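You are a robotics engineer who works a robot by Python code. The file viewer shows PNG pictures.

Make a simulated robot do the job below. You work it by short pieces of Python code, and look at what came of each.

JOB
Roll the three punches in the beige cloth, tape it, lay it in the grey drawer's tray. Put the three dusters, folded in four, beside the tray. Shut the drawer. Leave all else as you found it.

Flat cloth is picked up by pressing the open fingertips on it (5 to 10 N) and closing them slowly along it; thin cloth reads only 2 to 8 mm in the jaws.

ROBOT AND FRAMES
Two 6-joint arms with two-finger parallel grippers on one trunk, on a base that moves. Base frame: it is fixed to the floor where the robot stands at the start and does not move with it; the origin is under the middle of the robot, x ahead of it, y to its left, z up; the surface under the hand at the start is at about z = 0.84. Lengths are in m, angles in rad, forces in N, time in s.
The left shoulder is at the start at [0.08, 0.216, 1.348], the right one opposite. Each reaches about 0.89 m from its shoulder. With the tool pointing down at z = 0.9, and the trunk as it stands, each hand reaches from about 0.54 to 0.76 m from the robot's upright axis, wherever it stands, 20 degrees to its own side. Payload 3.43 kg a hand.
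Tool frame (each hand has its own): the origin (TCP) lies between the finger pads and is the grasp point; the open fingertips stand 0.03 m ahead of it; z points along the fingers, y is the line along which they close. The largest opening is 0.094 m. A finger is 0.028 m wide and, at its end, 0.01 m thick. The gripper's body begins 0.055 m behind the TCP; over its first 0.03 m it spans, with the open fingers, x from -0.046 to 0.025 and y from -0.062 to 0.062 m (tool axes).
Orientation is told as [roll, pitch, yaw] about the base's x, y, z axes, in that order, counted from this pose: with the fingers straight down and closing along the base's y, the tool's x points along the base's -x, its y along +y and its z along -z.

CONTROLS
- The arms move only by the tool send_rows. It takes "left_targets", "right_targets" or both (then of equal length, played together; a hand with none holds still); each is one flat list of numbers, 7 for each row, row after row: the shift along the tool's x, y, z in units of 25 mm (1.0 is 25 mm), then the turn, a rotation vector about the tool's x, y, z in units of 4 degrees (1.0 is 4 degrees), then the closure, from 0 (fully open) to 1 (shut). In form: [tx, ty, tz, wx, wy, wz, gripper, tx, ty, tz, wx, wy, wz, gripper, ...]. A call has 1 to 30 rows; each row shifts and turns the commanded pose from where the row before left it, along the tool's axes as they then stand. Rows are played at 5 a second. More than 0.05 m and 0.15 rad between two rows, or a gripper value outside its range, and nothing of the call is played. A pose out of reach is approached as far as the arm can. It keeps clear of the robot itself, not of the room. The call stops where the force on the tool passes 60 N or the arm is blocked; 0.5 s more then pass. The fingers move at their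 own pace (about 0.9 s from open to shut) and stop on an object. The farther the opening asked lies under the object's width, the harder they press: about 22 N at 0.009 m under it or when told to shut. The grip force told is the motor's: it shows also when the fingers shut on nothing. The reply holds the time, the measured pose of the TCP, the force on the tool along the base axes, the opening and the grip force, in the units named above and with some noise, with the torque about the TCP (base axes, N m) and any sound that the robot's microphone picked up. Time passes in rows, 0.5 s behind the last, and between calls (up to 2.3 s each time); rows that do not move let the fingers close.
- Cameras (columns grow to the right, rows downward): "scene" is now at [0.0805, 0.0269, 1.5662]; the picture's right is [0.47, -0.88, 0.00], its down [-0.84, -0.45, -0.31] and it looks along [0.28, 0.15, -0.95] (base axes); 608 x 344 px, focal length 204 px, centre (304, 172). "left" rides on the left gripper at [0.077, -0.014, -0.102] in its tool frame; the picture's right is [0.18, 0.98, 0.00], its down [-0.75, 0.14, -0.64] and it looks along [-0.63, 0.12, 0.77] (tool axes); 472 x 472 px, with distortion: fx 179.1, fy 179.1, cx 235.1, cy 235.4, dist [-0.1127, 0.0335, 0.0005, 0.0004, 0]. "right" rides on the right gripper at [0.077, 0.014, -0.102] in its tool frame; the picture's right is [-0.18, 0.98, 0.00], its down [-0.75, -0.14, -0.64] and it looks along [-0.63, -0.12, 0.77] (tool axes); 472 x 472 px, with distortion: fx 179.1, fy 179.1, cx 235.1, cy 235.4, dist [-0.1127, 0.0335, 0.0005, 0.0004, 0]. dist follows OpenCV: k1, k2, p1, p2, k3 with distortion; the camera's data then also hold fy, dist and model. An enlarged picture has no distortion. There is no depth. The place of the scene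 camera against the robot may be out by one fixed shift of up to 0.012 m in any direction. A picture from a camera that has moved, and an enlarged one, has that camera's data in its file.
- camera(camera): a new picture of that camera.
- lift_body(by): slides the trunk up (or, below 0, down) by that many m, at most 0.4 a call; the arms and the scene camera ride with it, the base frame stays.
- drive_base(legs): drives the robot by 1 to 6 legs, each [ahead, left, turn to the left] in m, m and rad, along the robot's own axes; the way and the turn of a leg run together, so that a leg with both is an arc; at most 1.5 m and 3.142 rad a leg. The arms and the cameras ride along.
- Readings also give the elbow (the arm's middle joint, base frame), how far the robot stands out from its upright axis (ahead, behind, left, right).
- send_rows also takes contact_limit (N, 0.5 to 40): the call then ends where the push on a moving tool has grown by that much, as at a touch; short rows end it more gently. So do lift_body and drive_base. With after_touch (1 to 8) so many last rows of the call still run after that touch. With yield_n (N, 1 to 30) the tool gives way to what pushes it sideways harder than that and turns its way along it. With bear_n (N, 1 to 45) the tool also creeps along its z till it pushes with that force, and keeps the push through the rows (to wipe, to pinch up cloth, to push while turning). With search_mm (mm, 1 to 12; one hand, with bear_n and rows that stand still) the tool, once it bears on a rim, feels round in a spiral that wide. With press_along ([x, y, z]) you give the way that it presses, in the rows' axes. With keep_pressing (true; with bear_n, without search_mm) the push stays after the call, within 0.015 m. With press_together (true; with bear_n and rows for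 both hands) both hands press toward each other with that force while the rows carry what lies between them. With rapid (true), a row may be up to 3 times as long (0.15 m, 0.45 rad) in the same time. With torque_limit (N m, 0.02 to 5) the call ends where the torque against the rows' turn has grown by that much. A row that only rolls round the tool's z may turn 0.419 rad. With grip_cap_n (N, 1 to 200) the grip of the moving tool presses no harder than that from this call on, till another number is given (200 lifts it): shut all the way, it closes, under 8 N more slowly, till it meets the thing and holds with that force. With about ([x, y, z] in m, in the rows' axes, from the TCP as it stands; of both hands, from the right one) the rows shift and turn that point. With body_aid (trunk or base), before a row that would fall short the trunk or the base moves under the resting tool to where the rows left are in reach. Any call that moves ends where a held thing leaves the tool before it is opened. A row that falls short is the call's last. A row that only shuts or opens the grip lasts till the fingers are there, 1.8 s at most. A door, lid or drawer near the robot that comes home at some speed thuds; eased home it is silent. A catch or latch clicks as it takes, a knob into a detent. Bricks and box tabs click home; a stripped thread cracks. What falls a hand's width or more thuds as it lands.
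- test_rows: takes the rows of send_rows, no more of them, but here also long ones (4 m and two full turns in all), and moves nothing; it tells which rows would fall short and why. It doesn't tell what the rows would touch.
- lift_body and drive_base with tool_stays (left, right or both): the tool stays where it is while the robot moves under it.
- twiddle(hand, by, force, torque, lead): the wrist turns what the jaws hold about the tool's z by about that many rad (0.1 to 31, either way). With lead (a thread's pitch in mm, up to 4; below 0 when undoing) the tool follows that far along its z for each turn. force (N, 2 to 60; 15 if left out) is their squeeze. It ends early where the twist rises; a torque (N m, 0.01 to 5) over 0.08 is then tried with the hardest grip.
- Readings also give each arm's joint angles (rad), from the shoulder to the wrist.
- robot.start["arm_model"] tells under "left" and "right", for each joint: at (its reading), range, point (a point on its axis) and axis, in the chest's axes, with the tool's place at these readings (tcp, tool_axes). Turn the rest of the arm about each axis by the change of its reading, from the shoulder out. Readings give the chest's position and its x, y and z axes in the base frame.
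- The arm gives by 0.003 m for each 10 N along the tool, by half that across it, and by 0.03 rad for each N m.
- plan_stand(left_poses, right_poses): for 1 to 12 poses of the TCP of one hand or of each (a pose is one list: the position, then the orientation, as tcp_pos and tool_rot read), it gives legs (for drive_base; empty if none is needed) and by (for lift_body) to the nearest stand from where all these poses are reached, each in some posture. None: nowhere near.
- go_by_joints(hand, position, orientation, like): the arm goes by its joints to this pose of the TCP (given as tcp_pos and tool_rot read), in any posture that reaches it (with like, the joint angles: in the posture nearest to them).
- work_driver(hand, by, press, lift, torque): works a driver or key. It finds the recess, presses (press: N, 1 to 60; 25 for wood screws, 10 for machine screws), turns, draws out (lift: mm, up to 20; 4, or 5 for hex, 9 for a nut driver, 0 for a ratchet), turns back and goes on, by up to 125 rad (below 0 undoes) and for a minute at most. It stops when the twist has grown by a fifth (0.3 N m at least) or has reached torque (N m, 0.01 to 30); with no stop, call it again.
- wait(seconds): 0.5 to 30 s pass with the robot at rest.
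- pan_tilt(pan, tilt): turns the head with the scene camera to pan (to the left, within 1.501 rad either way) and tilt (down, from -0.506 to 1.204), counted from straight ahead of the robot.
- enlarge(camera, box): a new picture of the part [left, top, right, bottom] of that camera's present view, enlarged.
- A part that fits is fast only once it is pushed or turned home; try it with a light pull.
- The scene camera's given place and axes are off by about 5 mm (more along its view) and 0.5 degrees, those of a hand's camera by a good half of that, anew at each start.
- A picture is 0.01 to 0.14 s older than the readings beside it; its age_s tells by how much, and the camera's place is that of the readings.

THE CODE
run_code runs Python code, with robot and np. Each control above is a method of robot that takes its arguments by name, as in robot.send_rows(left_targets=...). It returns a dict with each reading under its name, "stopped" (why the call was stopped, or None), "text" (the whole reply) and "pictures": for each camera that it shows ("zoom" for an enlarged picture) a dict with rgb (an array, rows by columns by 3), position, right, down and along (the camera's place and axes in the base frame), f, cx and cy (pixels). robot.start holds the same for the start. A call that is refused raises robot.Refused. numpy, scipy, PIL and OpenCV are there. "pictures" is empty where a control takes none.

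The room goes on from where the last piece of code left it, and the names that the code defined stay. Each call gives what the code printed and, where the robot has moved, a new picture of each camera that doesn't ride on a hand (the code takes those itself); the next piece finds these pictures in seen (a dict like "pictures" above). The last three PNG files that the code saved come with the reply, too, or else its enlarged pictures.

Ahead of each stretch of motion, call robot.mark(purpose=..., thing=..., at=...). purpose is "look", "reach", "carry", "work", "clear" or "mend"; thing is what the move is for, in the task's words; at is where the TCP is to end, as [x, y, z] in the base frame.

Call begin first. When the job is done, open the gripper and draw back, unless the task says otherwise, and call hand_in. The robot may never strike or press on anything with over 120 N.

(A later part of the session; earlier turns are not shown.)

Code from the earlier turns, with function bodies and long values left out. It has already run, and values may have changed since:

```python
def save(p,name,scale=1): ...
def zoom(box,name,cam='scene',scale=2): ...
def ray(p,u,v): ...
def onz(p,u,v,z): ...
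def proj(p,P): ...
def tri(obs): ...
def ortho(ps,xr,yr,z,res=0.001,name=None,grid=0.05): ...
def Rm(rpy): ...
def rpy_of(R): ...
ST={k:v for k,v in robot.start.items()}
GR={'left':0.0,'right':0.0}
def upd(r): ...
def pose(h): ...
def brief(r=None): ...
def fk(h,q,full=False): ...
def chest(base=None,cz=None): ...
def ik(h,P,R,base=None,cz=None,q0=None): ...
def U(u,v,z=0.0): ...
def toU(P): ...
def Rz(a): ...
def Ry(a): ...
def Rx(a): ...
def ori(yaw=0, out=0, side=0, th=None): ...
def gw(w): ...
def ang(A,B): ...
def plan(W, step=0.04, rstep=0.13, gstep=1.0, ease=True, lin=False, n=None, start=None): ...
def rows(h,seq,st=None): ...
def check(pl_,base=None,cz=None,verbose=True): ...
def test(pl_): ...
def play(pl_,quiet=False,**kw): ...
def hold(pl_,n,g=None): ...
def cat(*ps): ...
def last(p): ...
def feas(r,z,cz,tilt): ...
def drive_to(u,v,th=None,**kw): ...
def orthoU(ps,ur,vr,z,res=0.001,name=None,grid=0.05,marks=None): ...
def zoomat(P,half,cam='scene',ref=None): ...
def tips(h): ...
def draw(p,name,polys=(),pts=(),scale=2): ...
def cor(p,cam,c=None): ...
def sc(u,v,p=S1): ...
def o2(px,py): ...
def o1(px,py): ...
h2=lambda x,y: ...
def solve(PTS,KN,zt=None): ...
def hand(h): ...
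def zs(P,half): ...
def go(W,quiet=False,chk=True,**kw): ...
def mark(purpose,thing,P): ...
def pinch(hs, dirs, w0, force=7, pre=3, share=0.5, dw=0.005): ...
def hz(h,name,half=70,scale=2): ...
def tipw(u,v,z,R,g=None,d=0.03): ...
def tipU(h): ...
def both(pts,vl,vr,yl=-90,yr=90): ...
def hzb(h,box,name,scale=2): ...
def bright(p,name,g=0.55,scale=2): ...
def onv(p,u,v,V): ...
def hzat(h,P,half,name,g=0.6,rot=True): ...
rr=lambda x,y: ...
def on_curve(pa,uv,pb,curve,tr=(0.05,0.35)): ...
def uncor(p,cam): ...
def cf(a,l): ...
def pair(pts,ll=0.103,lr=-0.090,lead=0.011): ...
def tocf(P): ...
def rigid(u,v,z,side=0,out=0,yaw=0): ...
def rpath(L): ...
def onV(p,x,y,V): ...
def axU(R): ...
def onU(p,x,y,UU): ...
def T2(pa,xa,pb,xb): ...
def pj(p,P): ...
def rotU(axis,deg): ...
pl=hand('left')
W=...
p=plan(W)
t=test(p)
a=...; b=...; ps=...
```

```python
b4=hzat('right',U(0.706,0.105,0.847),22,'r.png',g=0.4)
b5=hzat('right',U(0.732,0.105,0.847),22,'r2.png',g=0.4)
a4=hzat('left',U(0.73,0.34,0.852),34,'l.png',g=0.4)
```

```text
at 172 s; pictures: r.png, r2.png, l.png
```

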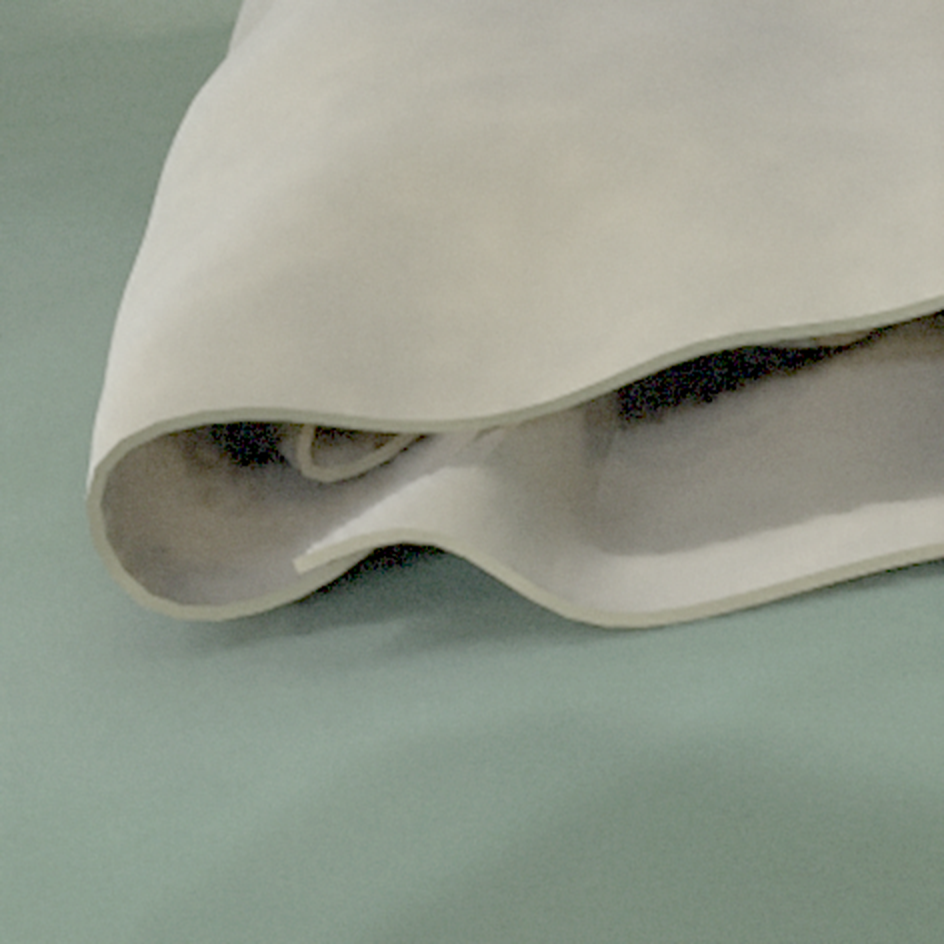

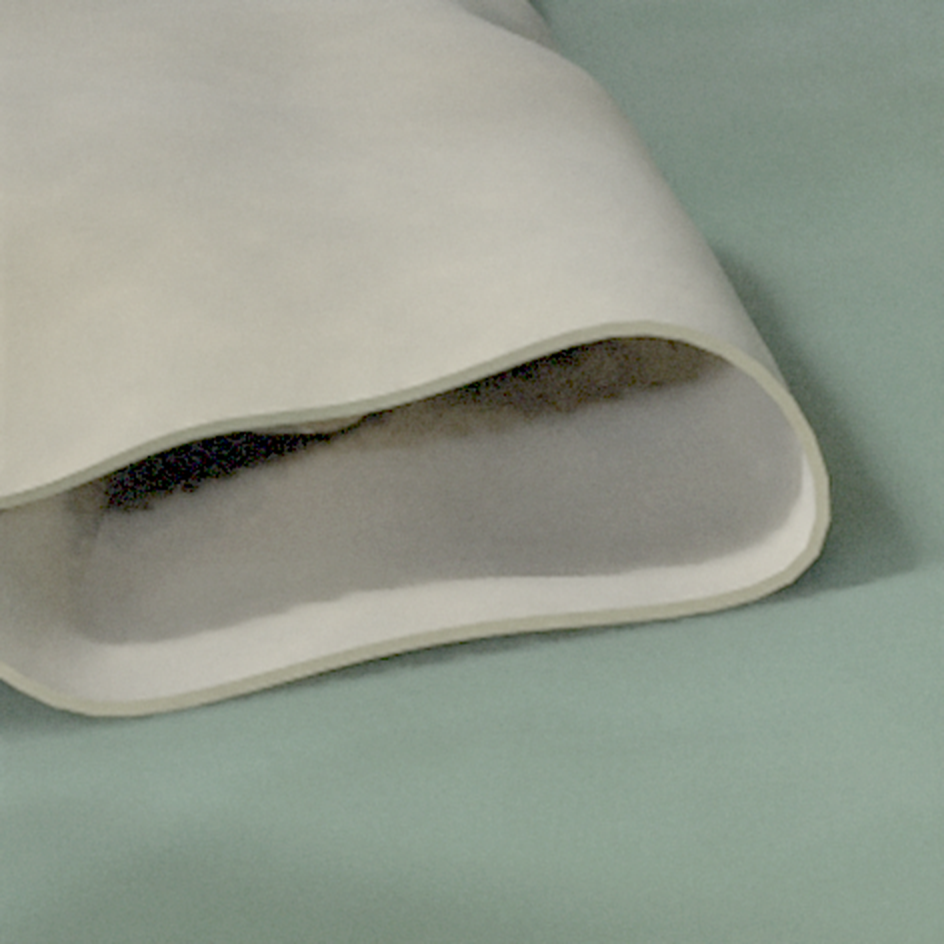

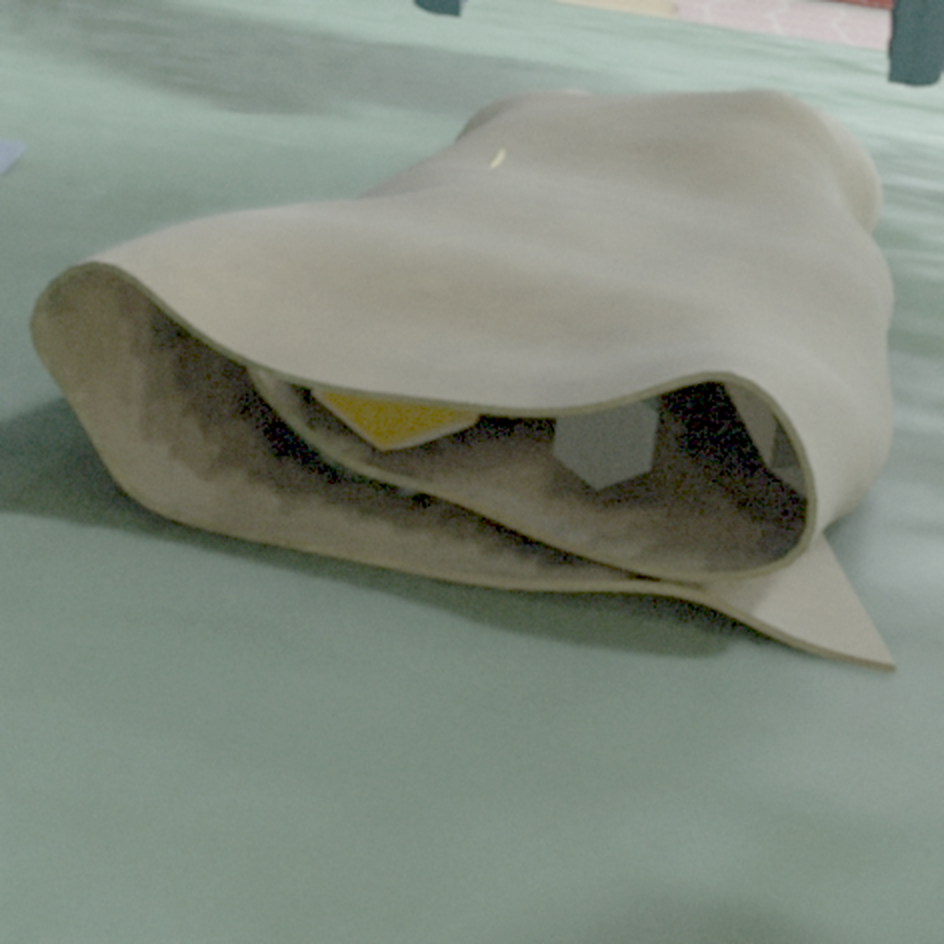

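```python
W={'left':[tipw(0.752,0.352,0.868,ori(-90,0,-46),gw(0.03)),tipw(0.758,0.338,0.864,ori(-90,0,-46),gw(0.022))],
   'right':[tipw(0.741,0.088,0.866,ori(90,0,46),gw(0.032)),tipw(0.745,0.103,0.862,ori(90,0,46),gw(0.026))]}
p=plan(W,step=0.02)
c=check(p); t=test(p)
if 'every row' in t['text']:
    mark('reach','far fold of the beige cloth',W['left'][-1][0])
    play(p)
    print(tipU('left'),tipU('right'))
    a=hzat('left',U(0.75,0.338,0.856),50,'l.png')
    b=hzat('right',U(0.74,0.10,0.852),50,'r.png')
    ps=zs(U(0.73,0.22,0.85),40); save(ps,'s.png',1.5)
```

```text
left 4 rows; worst 0.0009 qmin [ 0.07  0.63  0.    0.22  0.82 -1.49 -1.99] qmax [ 0.15  0.85  0.    0.68  0.85 -1.28 -1.86] elbow zmin 1.151
right 4 rows; worst 0.0 qmin [ 0.19  0.69  0.    0.41  0.79 -1.53 -1.99] qmax [ 0.26  0.75  0.    0.55  0.8  -1.42 -1.98] elbow zmin 1.166
every row is in reach
t=173.7 stop=None base=[0.086, 0.2653, 0.139] chestz=1.4207
 left: p=[0.702, 0.4582, 0.8853] rot=[-0.004, -0.806, -1.435] F=[-1.0, 2.9, -1.5] w=0.0224 g=0.0 q=[0.07, 0.805, 0.0, 0.328, 0.836, -1.325, -1.943]
 right: p=[0.7267, 0.1809, 0.8834] rot=[0.002, -0.803, 1.709] F=[-2.0, -2.9, -1.3] w=0.026 g=0.1 q=[0.188, 0.731, 0.0, 0.469, 0.792, -1.445, -1.965]
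  | left joints allow a turn about the tool's z of: [1.047, -5.061]
  | right joints allow a turn about the tool's z of: [4.887, -1.047]
[0.757 0.338 0.865] [0.744 0.103 0.863]
at 174 s; pictures: scene, l.png, r.png, s.png
```

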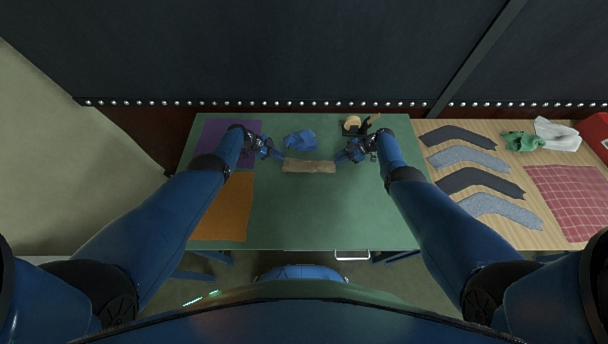

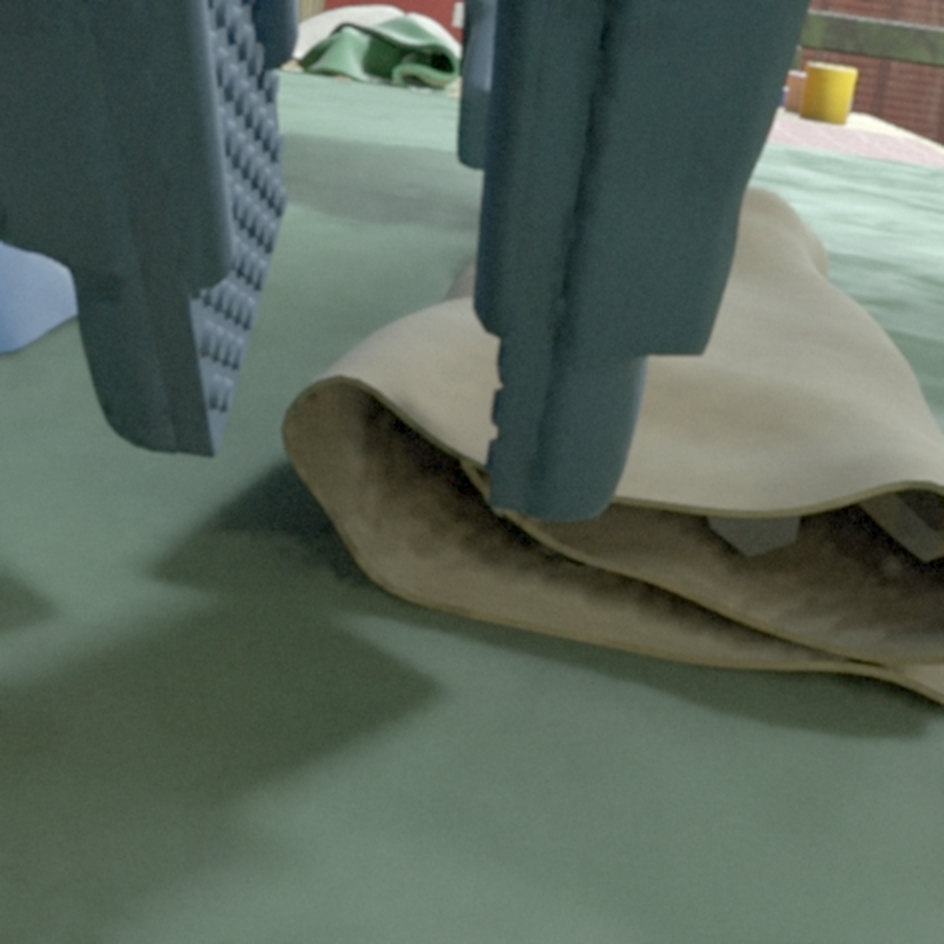

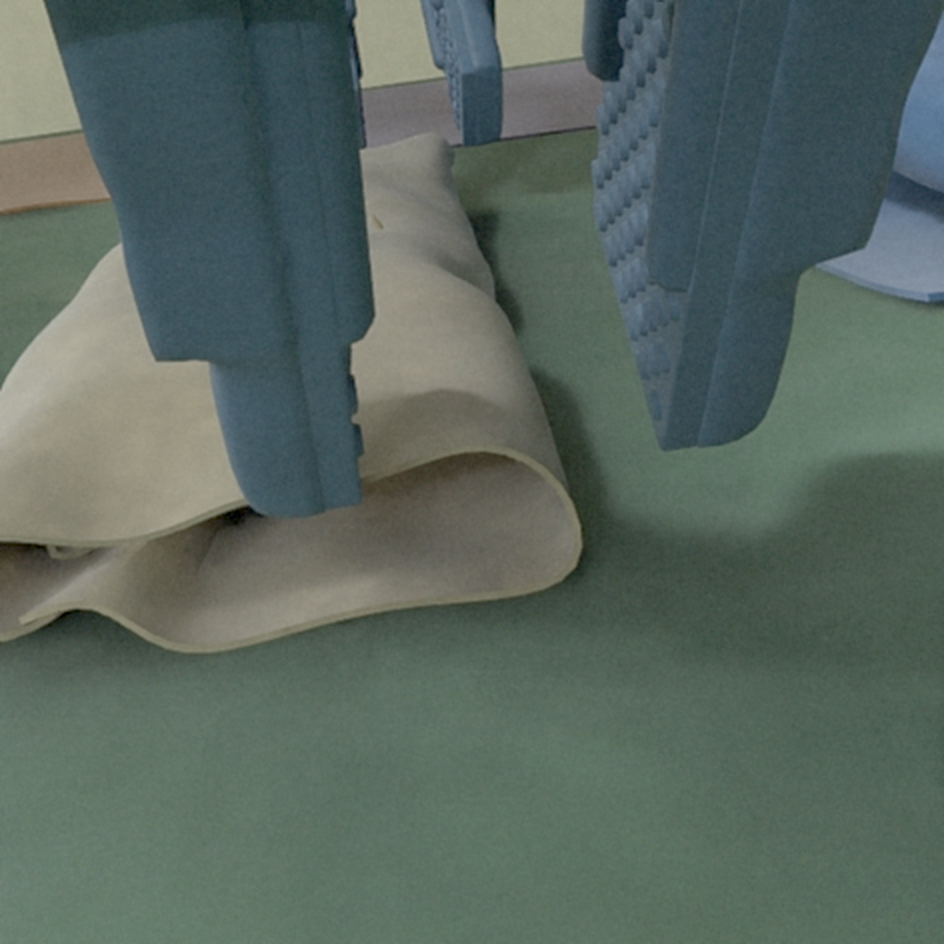

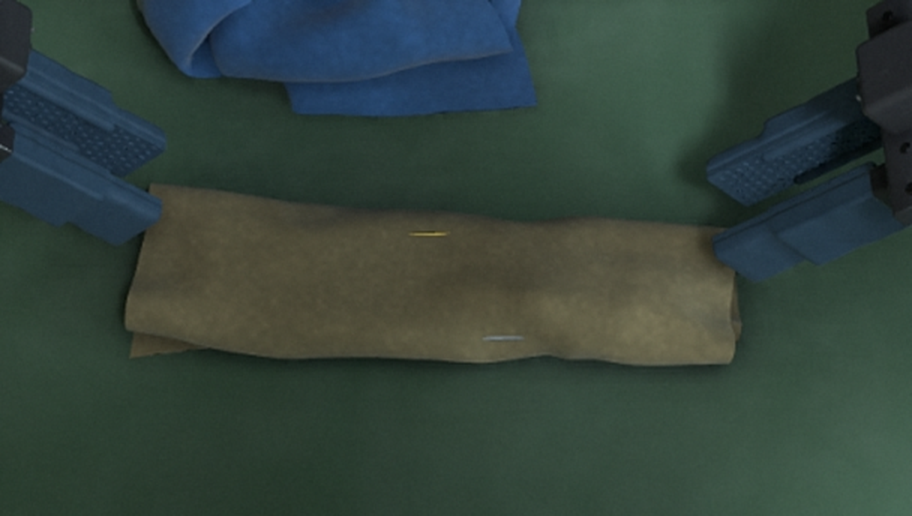

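```python
RL=ori(-90,4,-44); RR=ori(90,3,44)
W={'left':[tipw(0.756,0.322,0.8555,RL,gw(0.022))],'right':[tipw(0.742,0.118,0.8535,RR,gw(0.026))]}
p=plan(W,step=0.012)
p=hold(p,1,{'left':1.0,'right':1.0})
p=hold(p,1)
c=check(p); t=test(p)
if 'every row' in t['text']:
    mark('mend','far fold of the beige cloth',W['left'][-1][0])
    play(p)
    a=hzat('left',U(0.745,0.335,0.856),50,'l.png')
    b=hzat('right',U(0.735,0.105,0.852),50,'r.png')
```

```text
left 5 rows; worst 0.0 qmin [ 0.03  0.65  0.    0.43  0.8  -1.33 -1.9 ] qmax [ 0.06  0.75  0.    0.62  0.83 -1.31 -1.81] elbow zmin 1.154
right 5 rows; worst 0.0 qmin [ 0.16  0.62  0.    0.52  0.78 -1.44 -1.94] qmax [ 0.18  0.7   0.    0.67  0.79 -1.42 -1.88] elbow zmin 1.147
every row is in reach
t=175.8 stop=None base=[0.0861, 0.2654, 0.139] chestz=1.4207
 left: p=[0.7007, 0.4413, 0.8775] rot=[0.075, -0.763, -1.436] F=[0.7, 3.0, -0.5] w=0.002 g=21.5 q=[0.03, 0.63, 0.0, 0.658, 0.796, -1.318, -1.796]
 right: p=[0.721, 0.1956, 0.875] rot=[-0.051, -0.77, 1.698] F=[-2.1, -2.2, 0.0] w=0.002 g=21.5 q=[0.155, 0.609, 0.0, 0.684, 0.778, -1.422, -1.869]
  | left joints allow a turn about the tool's z of: [1.222, -4.712]
  | right joints allow a turn about the tool's z of: [4.887, -1.047]
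at 176 s; pictures: scene, l.png, r.png
```

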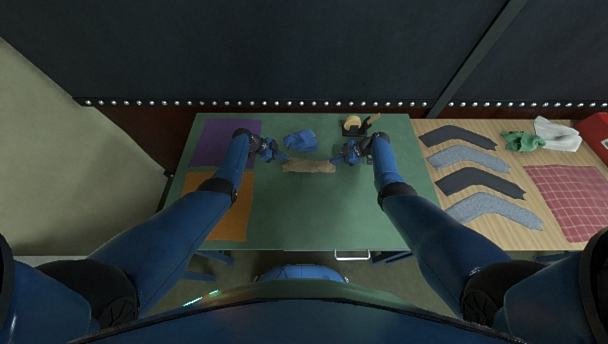

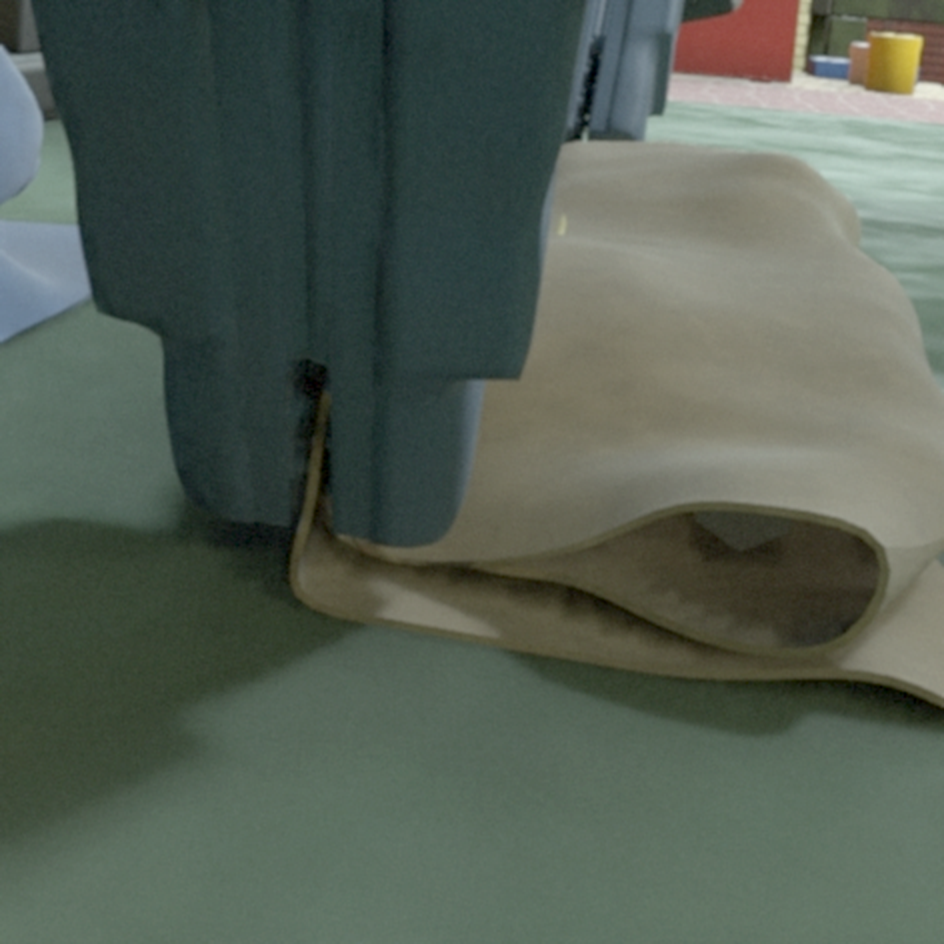

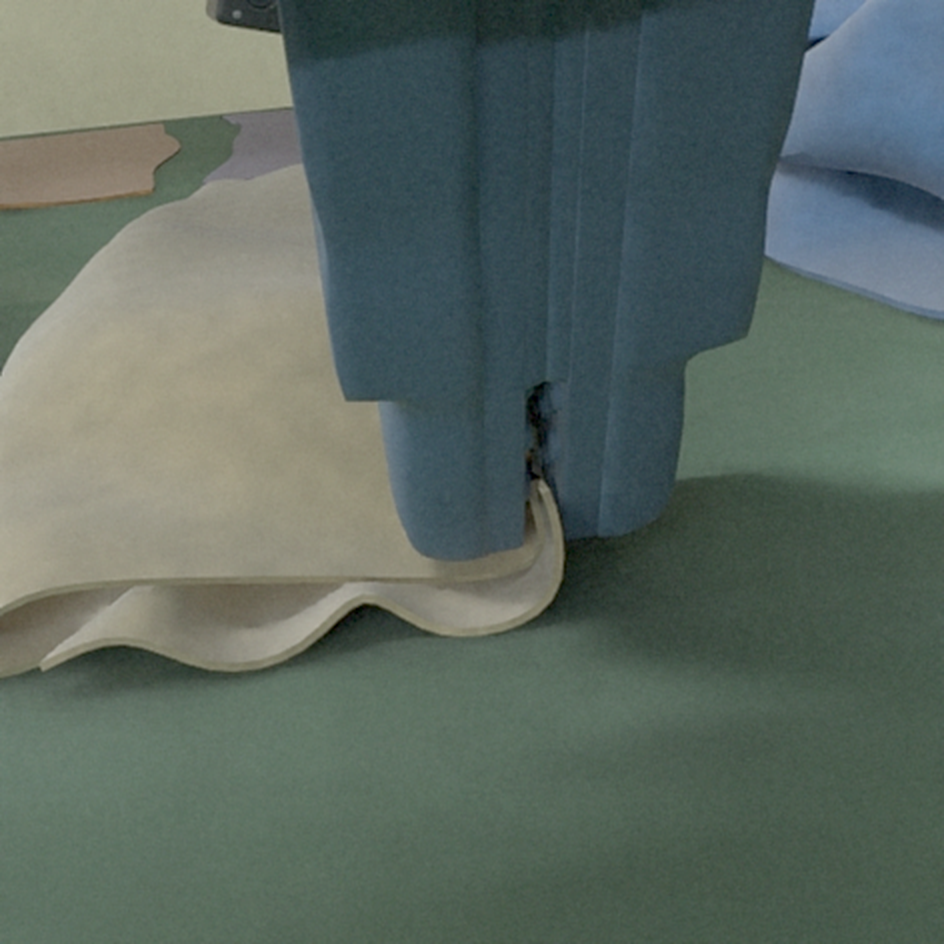

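```python
W={'left':[tipw(0.748,0.322,0.885,RL,1.0),tipw(0.705,0.322,0.92,RL,1.0)],'right':[tipw(0.738,0.118,0.883,RR,1.0),tipw(0.70,0.118,0.918,RR,1.0)]}
p=plan(W,step=0.016)
c=check(p); t=test(p)
if 'every row' in t['text']:
    play(p)
    a=hzat('left',U(0.715,0.335,0.875),85,'l.png')
    b=hzat('right',U(0.715,0.105,0.875),85,'r.png')
    ps=zs(U(0.71,0.22,0.87),40); save(ps,'s.png',1.5)
```

```text
left 7 rows; worst 0.0 qmin [ 0.03  0.38  0.    0.72  0.77 -1.59 -1.77] qmax [ 0.03  0.61  0.    1.27  0.79 -1.35 -1.54] elbow zmin 1.098
right 7 rows; worst 0.0 qmin [ 0.16  0.39  0.    0.74  0.77 -1.69 -1.84] qmax [ 0.17  0.59  0.    1.25  0.78 -1.45 -1.64] elbow zmin 1.1
every row is in reach
t=177.7 stop=None base=[0.086, 0.2654, 0.139] chestz=1.4208
 left: p=[0.6512, 0.4341, 0.9408] rot=[0.075, -0.77, -1.443] F=[0.4, 2.2, -2.2] w=0.002 g=21.8 q=[0.033, 0.38, 0.0, 1.274, 0.771, -1.588, -1.545]
 right: p=[0.6787, 0.1909, 0.9386] rot=[-0.049, -0.768, 1.705] F=[-2.7, -0.7, -2.2] w=0.002 g=22.1 q=[0.166, 0.391, 0.0, 1.253, 0.773, -1.686, -1.637]
  | left joints allow a turn about the tool's z of: [1.396, -4.538]
  | right joints allow a turn about the tool's z of: [4.538, -1.222]
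at 178 s; pictures: scene, l.png, r.png, s.png
```

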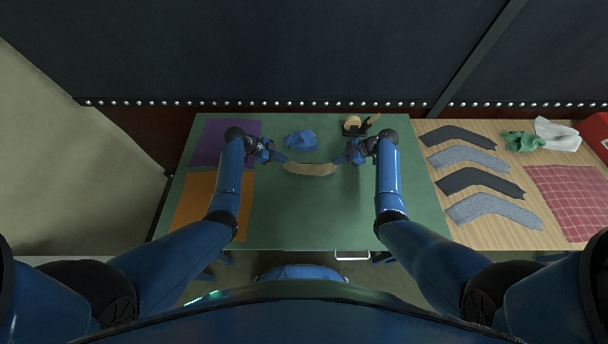

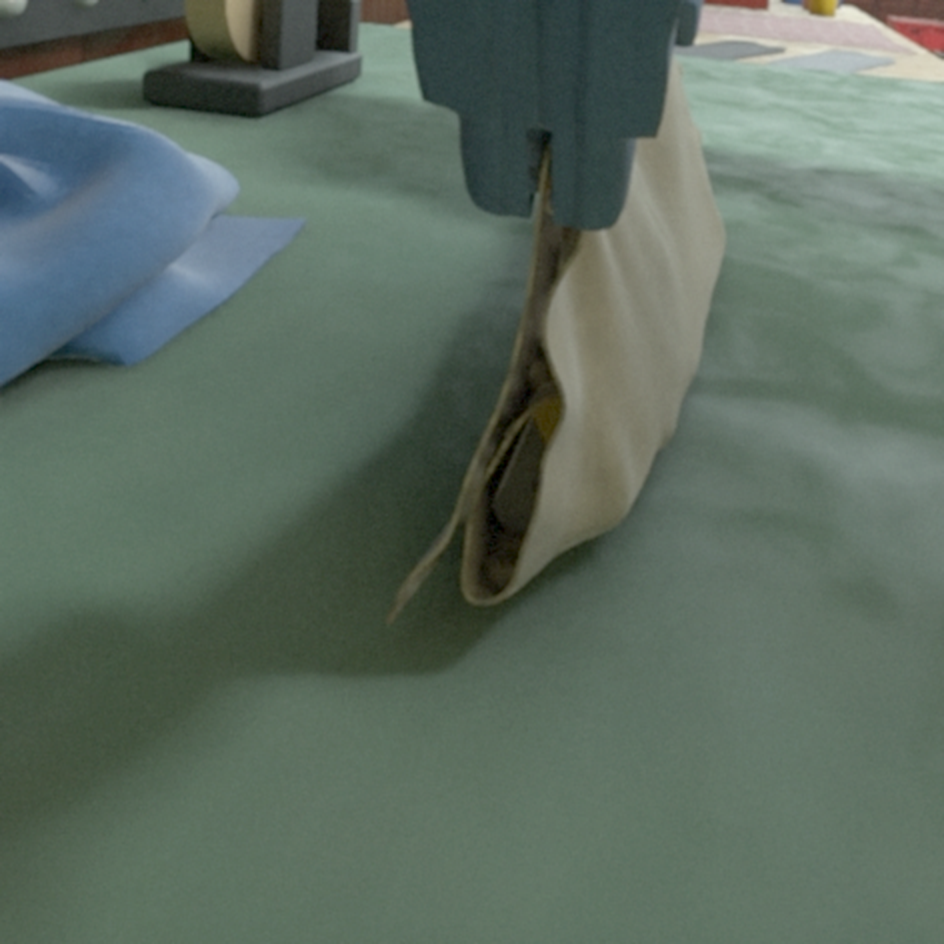

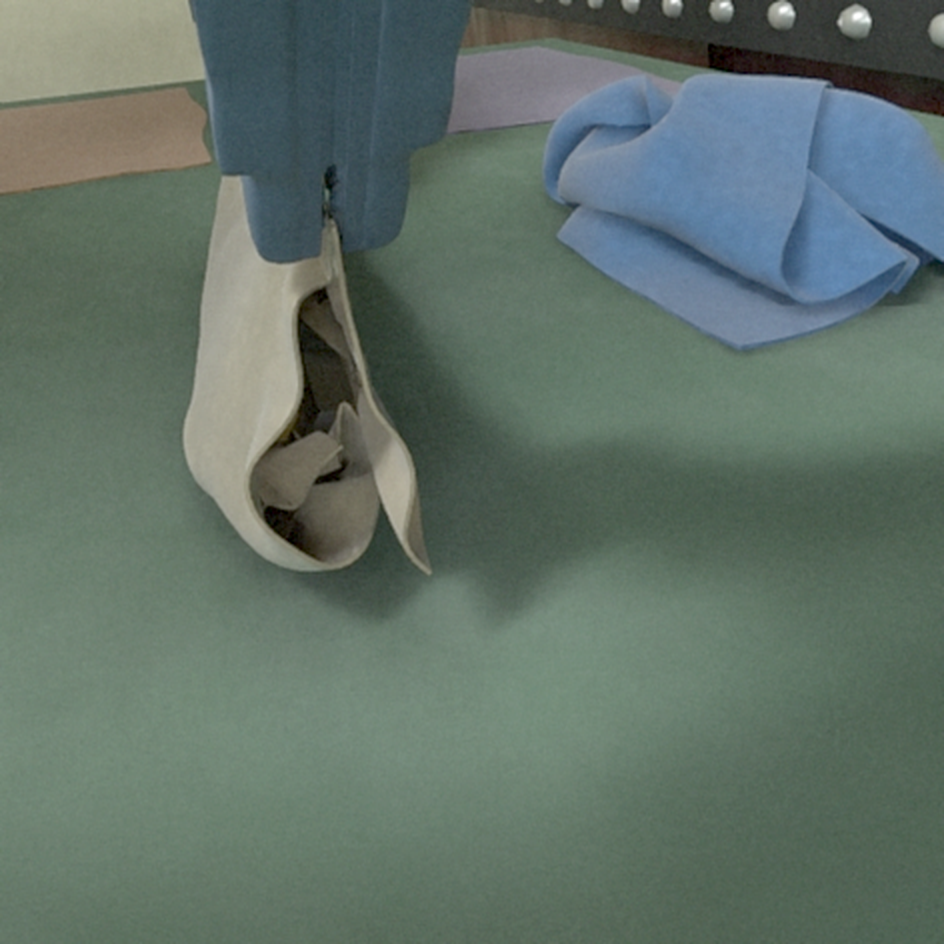

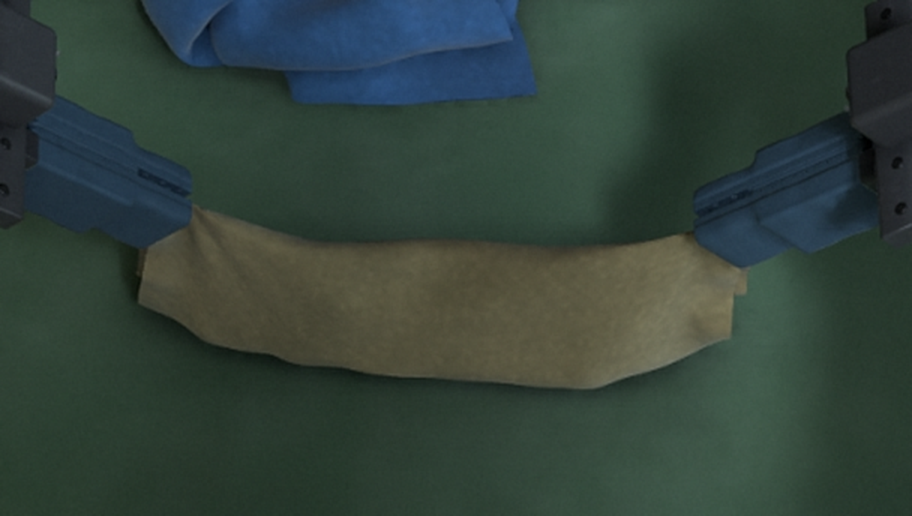

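```python
a4=hzat('left',U(0.712,0.33,0.872),42,'l.png',g=0.4)
b4=hzat('right',U(0.704,0.11,0.872),42,'r.png',g=0.4)
r=robot.wait(seconds=0.5) if False else None
print(toU(a4['position']),toU(b4['position']))
```

```text
[0.682 0.464 0.956] [ 0.679 -0.032  0.957]
at 178 s; pictures: l.png, r.png
```

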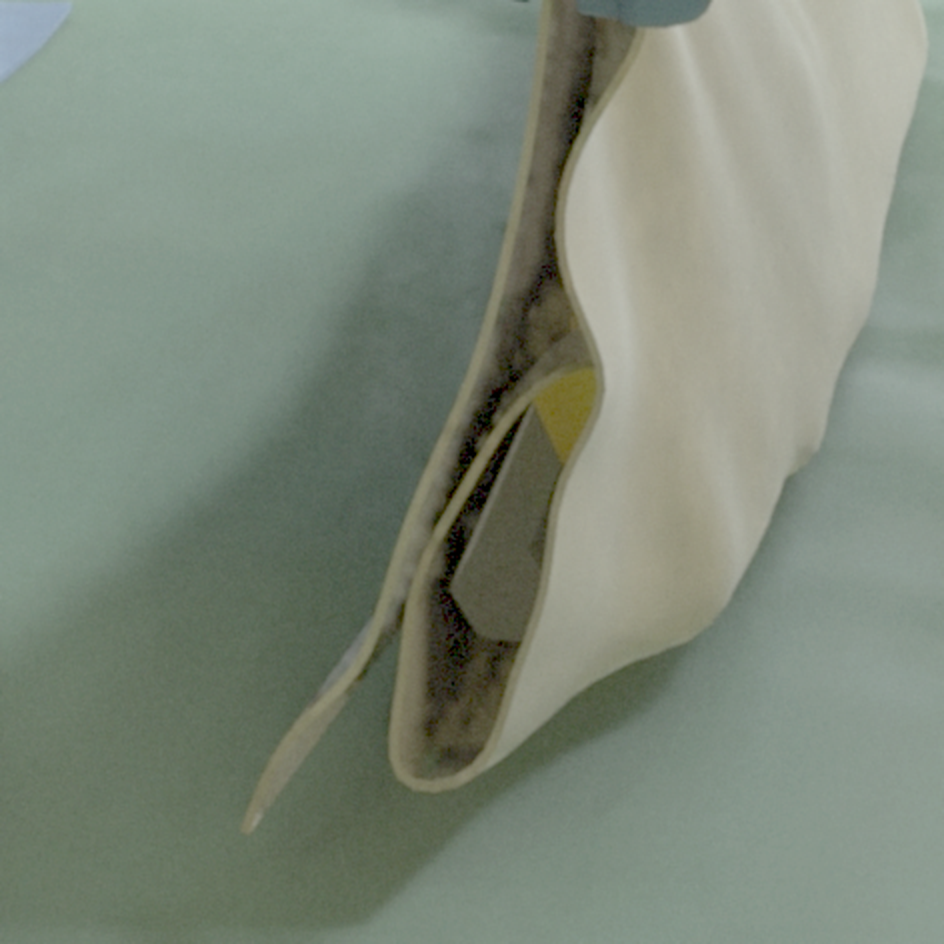

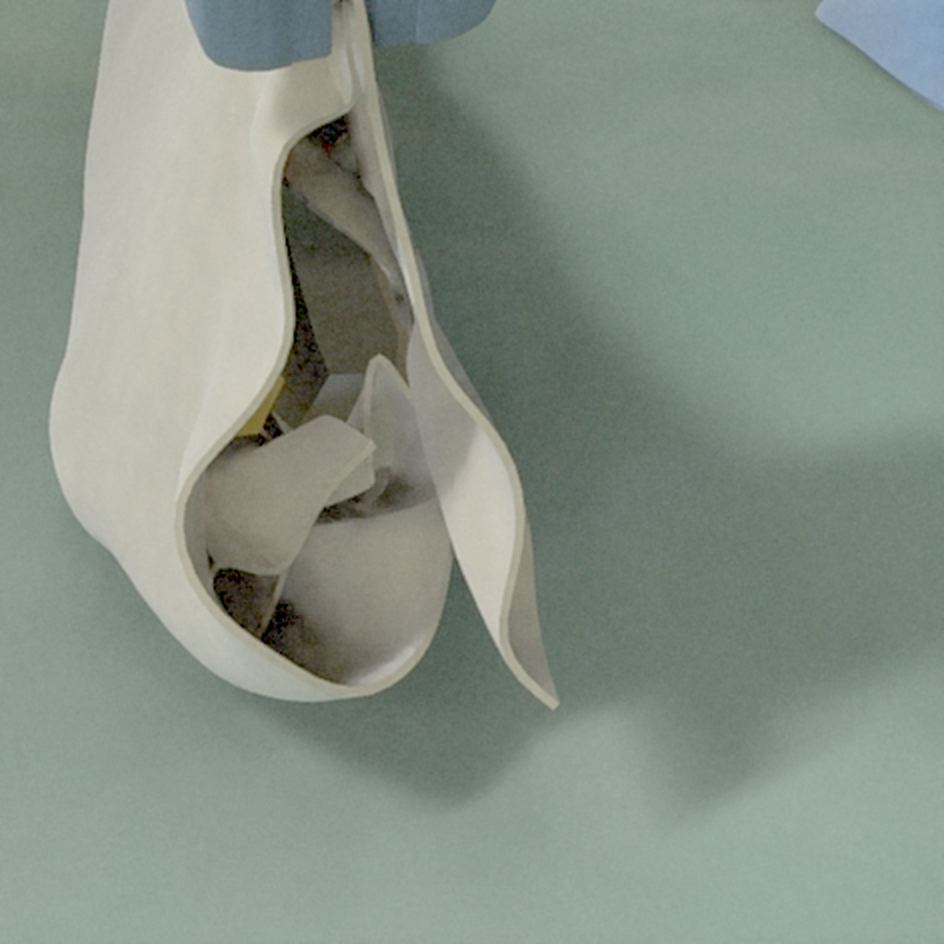

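```python
for V in (0.31,0.30,0.29,0.27):
    print(V,'brass',onV(a4,*rr(585,410),V),'steel',onV(a4,*rr(500,595),V))
for x,y in [(250,830),(430,790),(405,610),(535,395),(600,380),(560,220),(640,30)]:
    print('edge',x,y,onV(a4,*rr(x,y),0.342))
for V in (0.13,0.15,0.16):
    print(V,'brass',onV(b4,*rr(255,420),V),'steel',onV(b4,*rr(345,400),V))
for x,y in [(555,708),(340,695),(180,520),(290,330),(350,110),(380,358),(330,420)]:
    print('edge',x,y,onV(b4,*rr(x,y),0.102))
for x,y in [(210,345),(300,365),(450,380),(595,388)]:
    print(toU(onz(ps,x/1.5,y/1.5,0.848)))
for x,y in [(320,240),(450,240),(600,245)]:
    print(onU(ps,x/1.5,y/1.5,0.705),onU(ps,x/1.5,y/1.5,0.71))
```

```text
0.31 brass [0.704 0.31  0.865] steel [0.711 0.31  0.846]
0.3 brass [0.706 0.3   0.859] steel [0.713 0.3   0.839]
0.29 brass [0.707 0.29  0.853] steel [0.714 0.29  0.832]
0.27 brass [0.71  0.27  0.841] steel [0.718 0.27  0.817]
edge 250 830 [0.723 0.342 0.846]
edge 430 790 [0.709 0.342 0.853]
edge 405 610 [0.712 0.342 0.866]
edge 535 395 [0.703 0.342 0.884]
edge 600 380 [0.699 0.342 0.886]
edge 560 220 [0.702 0.342 0.897]
edge 640 30 [0.698 0.342 0.912]
0.13 brass [0.691 0.13  0.866] steel [0.699 0.13  0.866]
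0.15 brass [0.692 0.15  0.855] steel [0.702 0.15  0.855]
0.16 brass [0.693 0.16  0.849] steel [0.703 0.16  0.85 ]
edge 555 708 [0.71  0.102 0.853]
edge 340 695 [0.693 0.102 0.858]
edge 180 520 [0.682 0.102 0.875]
edge 290 330 [0.692 0.102 0.888]
edge 350 110 [0.698 0.102 0.905]
edge 380 358 [0.699 0.102 0.885]
edge 330 420 [0.694 0.102 0.881]
[0.688 0.308 0.848]
[0.68  0.273 0.848]
[0.674 0.214 0.848]
[0.671 0.157 0.848]
[0.705 0.265 0.9  ] [0.71  0.265 0.892]
[0.705 0.216 0.9  ] [0.71  0.215 0.893]
[0.705 0.159 0.898] [0.71  0.158 0.89 ]
at 178 s; pictures: none, as the robot has not moved
```

```python
W={'left':[tipw(0.734,0.323,0.903,RL,1.0),tipw(0.746,0.323,0.875,RL,1.0),tipw(0.743,0.323,0.859,RL,1.0)],
   'right':[tipw(0.724,0.117,0.902,RR,1.0),tipw(0.736,0.117,0.875,RR,1.0),tipw(0.733,0.117,0.859,RR,1.0)]}
p=plan(W,step=0.014)
c=check(p); t=test(p)
if 'every row' in t['text']:
    mark('work','beige cloth round the punches',W['left'][-1][0])
    play(p)
    a=hzat('left',U(0.725,0.338,0.858),62,'l.png')
    b=hzat('right',U(0.715,0.10,0.858),62,'r.png')
    ps=zs(U(0.71,0.22,0.86),40); save(ps,'s.png',1.5)
```

```text
left 7 rows; worst 0.0 qmin [ 0.03  0.41  0.    0.77  0.77 -1.57 -1.76] qmax [ 0.03  0.57  0.    1.22  0.79 -1.36 -1.56] elbow zmin 1.103
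right 7 rows; worst 0.0 qmin [ 0.16  0.42  0.    0.79  0.77 -1.67 -1.84] qmax [ 0.17  0.56  0.    1.21  0.77 -1.47 -1.65] elbow zmin 1.104
every row is in reach
t=180.3 stop=None base=[0.0861, 0.2654, 0.139] chestz=1.4207
 left: p=[0.6879, 0.4407, 0.8803] rot=[0.063, -0.772, -1.426] F=[0.4, 3.6, -0.5] w=0.002 g=22.4 q=[0.035, 0.562, 0.0, 0.785, 0.792, -1.368, -1.751]
 right: p=[0.7119, 0.1926, 0.8816] rot=[-0.059, -0.77, 1.714] F=[-0.6, -1.6, 1.3] w=0.002 g=21.5 q=[0.162, 0.552, 0.0, 0.808, 0.773, -1.477, -1.838]
  | left joints allow a turn about the tool's z of: [1.222, -4.712]
  | right joints allow a turn about the tool's z of: [4.712, -1.047]
at 180 s; pictures: scene, l.png, r.png, s.png
```

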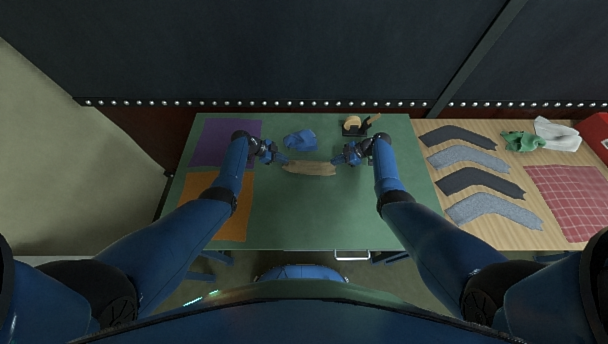

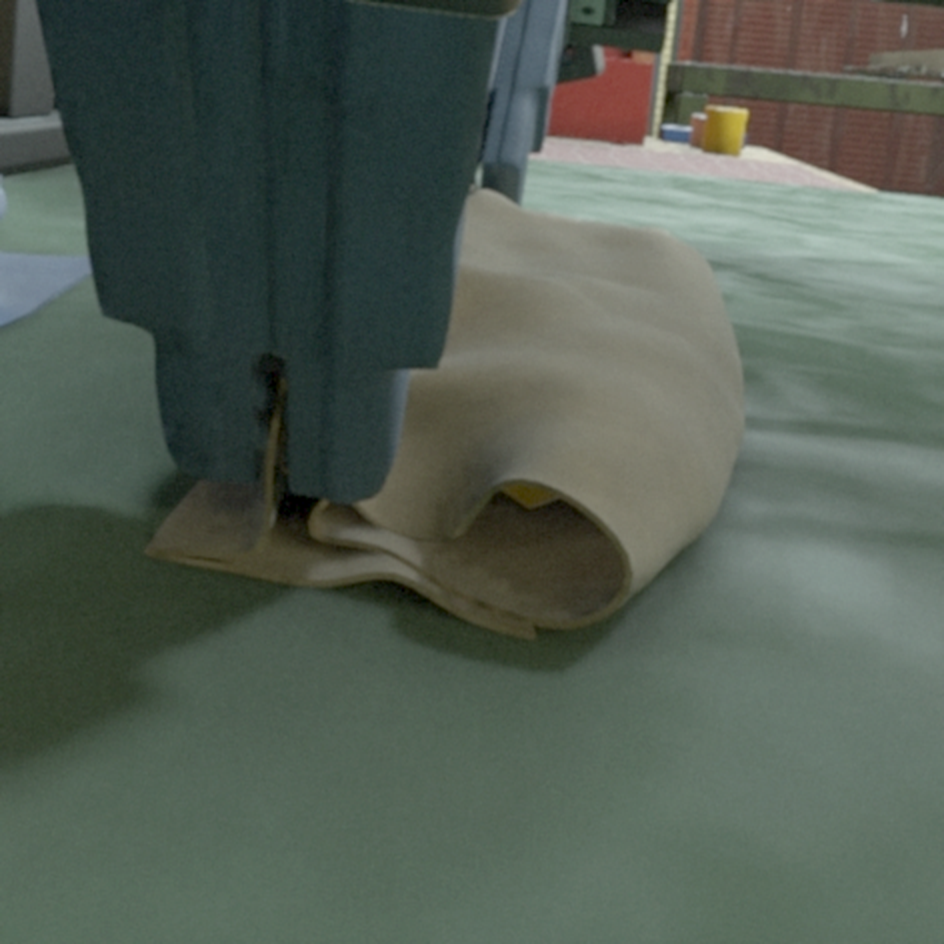

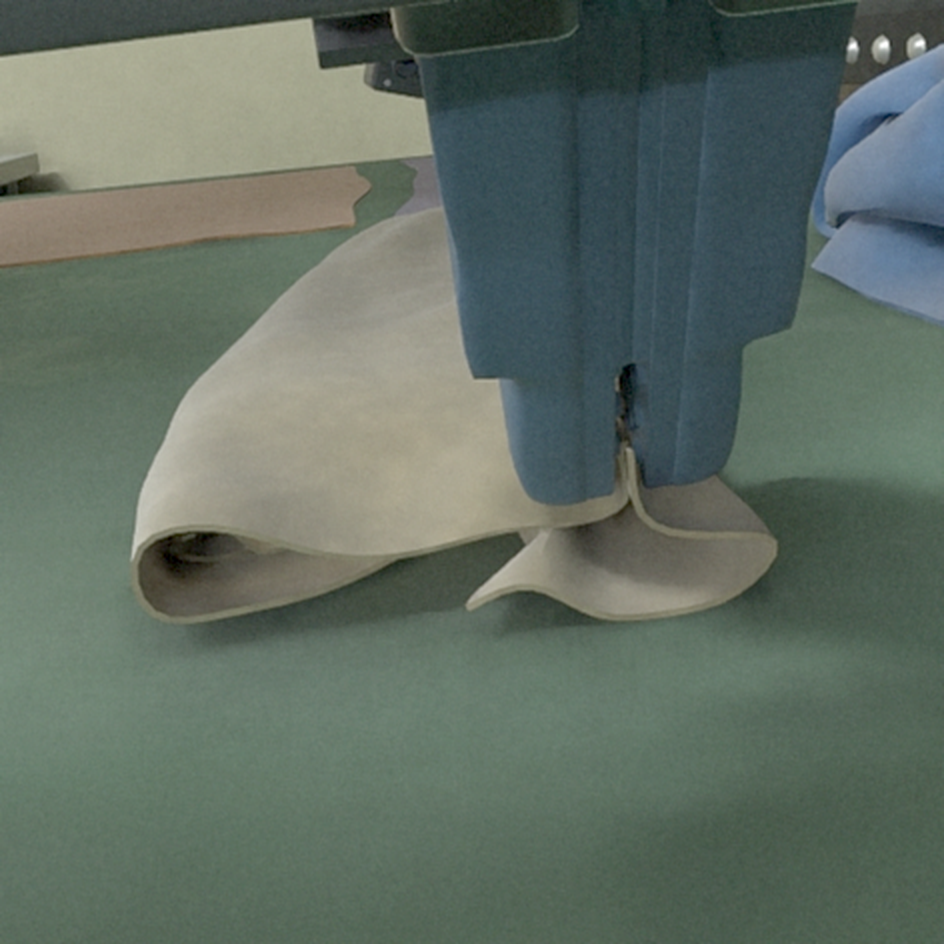

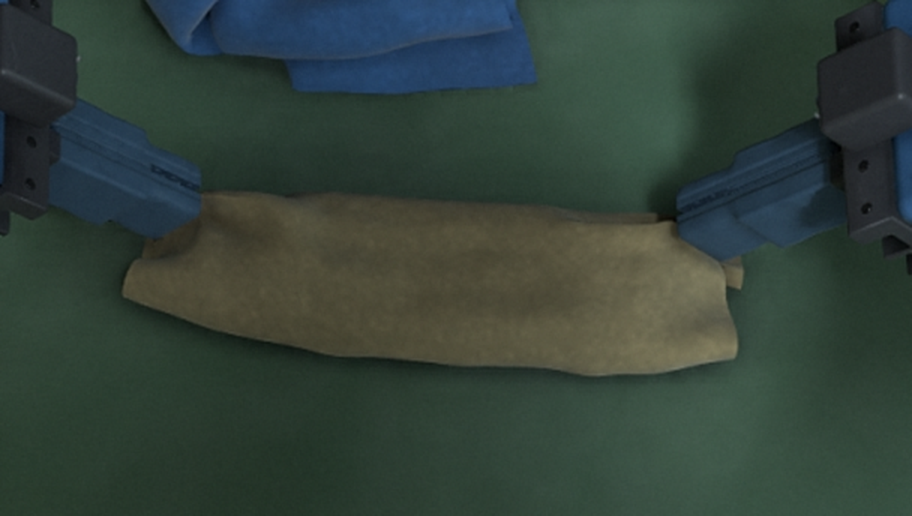

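```python
print(onV(a,*rr(530,492),0.312), onV(a,*rr(315,520),0.338), onV(a,*rr(535,635),0.342), onV(b,*rr(468,607),0.10))
for x,y in [(220,332),(330,353),(450,365),(600,375),(330,193),(450,202),(600,215)]:
    print(toU(onz(ps,x/1.5,y/1.5,0.85)))
RL2=ori(-90,0,-16); RR2=ori(90,0,16)
W={'left':[tipw(0.743,0.328,0.868,RL,gw(0.02)),tipw(0.728,0.315,0.90,ori(-90,2,-32),gw(0.05)),tipw(0.705,0.277,0.895,RL2,gw(0.066))],
   'right':[tipw(0.733,0.112,0.868,RR,gw(0.02)),tipw(0.72,0.135,0.90,ori(90,2,32),gw(0.05)),tipw(0.698,0.183,0.895,RR2,gw(0.066))]}
p=plan(W,step=0.025)
p0=hold(plan({'left':[(pose('left')[0],pose('left')[1],gw(0.02))],'right':[(pose('right')[0],pose('right')[1],gw(0.02))]},n=1),0) if False else None
c=check(p); t=test(p)
print(type(p), {k:(len(v),v[0][2],v[1][2],v[2][2]) for k,v in p.items()})
```

```text
[0.716 0.312 0.845] [0.737 0.338 0.848] [0.714 0.342 0.841] [0.714 0.1   0.842]
[0.688 0.304 0.85 ]
[0.679 0.261 0.85 ]
[0.674 0.214 0.85 ]
[0.67  0.156 0.85 ]
[0.754 0.262 0.85 ]
[0.75  0.213 0.85 ]
[0.744 0.152 0.85 ]
left 6 rows; worst 0.0 qmin [-0.25  0.47  0.    0.85  0.27 -1.63 -1.72] qmax [ 0.04  0.55  0.    1.22  0.77 -1.41 -1.3 ] elbow zmin 1.116
right 6 rows; worst 0.0 qmin [-0.16  0.43  0.    0.86  0.28 -1.68 -1.8 ] qmax [ 0.17  0.54  0.    1.31  0.76 -1.51 -1.37] elbow zmin 1.106
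every row is in reach
<class 'dict'> {'left': (6, np.float64(0.7702017569713708), np.float64(0.6118591002070429), np.float64(0.4619243062109893)), 'right': (6, np.float64(0.7702017569713708), np.float64(0.6118591002070429), np.float64(0.4619243062109893))}
at 180 s; pictures: scene
```

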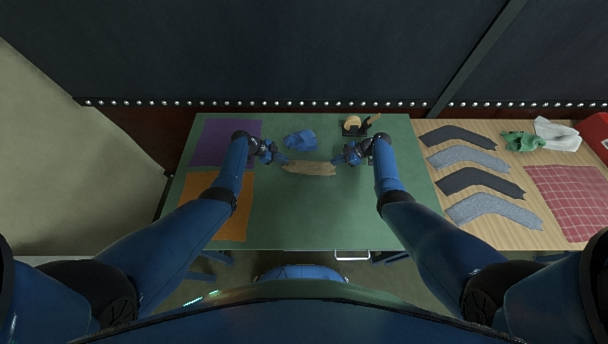

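```python
def still(gs):
    return {h:[(pose(h)[0],pose(h)[1],g)] for h,g in gs.items()}
def pre_open(p,gs):
    s=still(gs)
    return {h:s[h]+[(P,R,min(g,gs[h])) for P,R,g in p[h]] for h in p}
p1=pre_open(p,{'left':gw(0.016),'right':gw(0.016)})
mark('reach','beige cloth roll',W['left'][-1][0])
play(p1)
a=hzat('left',U(0.705,0.29,0.855),95,'l.png')
b=hzat('right',U(0.70,0.165,0.855),95,'r.png')
ps=zs(U(0.71,0.22,0.86),40); save(ps,'s.png',1.5)
```

```text
t=182.8 stop=None base=[0.0861, 0.2654, 0.139] chestz=1.4207
 left: p=[0.6588, 0.3773, 0.9247] rot=[0.009, -0.274, -1.438] F=[-0.1, 1.7, -0.1] w=0.066 g=0.0 q=[-0.25, 0.469, 0.0, 1.243, 0.265, -1.634, -1.3]
 right: p=[0.6679, 0.2679, 0.9235] rot=[-0.002, -0.274, 1.703] F=[-0.2, -3.7, -0.6] w=0.066 g=0.0 q=[-0.166, 0.422, 0.0, 1.312, 0.271, -1.681, -1.361]
  | left joints allow a turn about the tool's z of: [1.571, -4.189]
  | right joints allow a turn about the tool's z of: [4.363, -1.571]
at 183 s; pictures: scene, l.png, r.png, s.png
```

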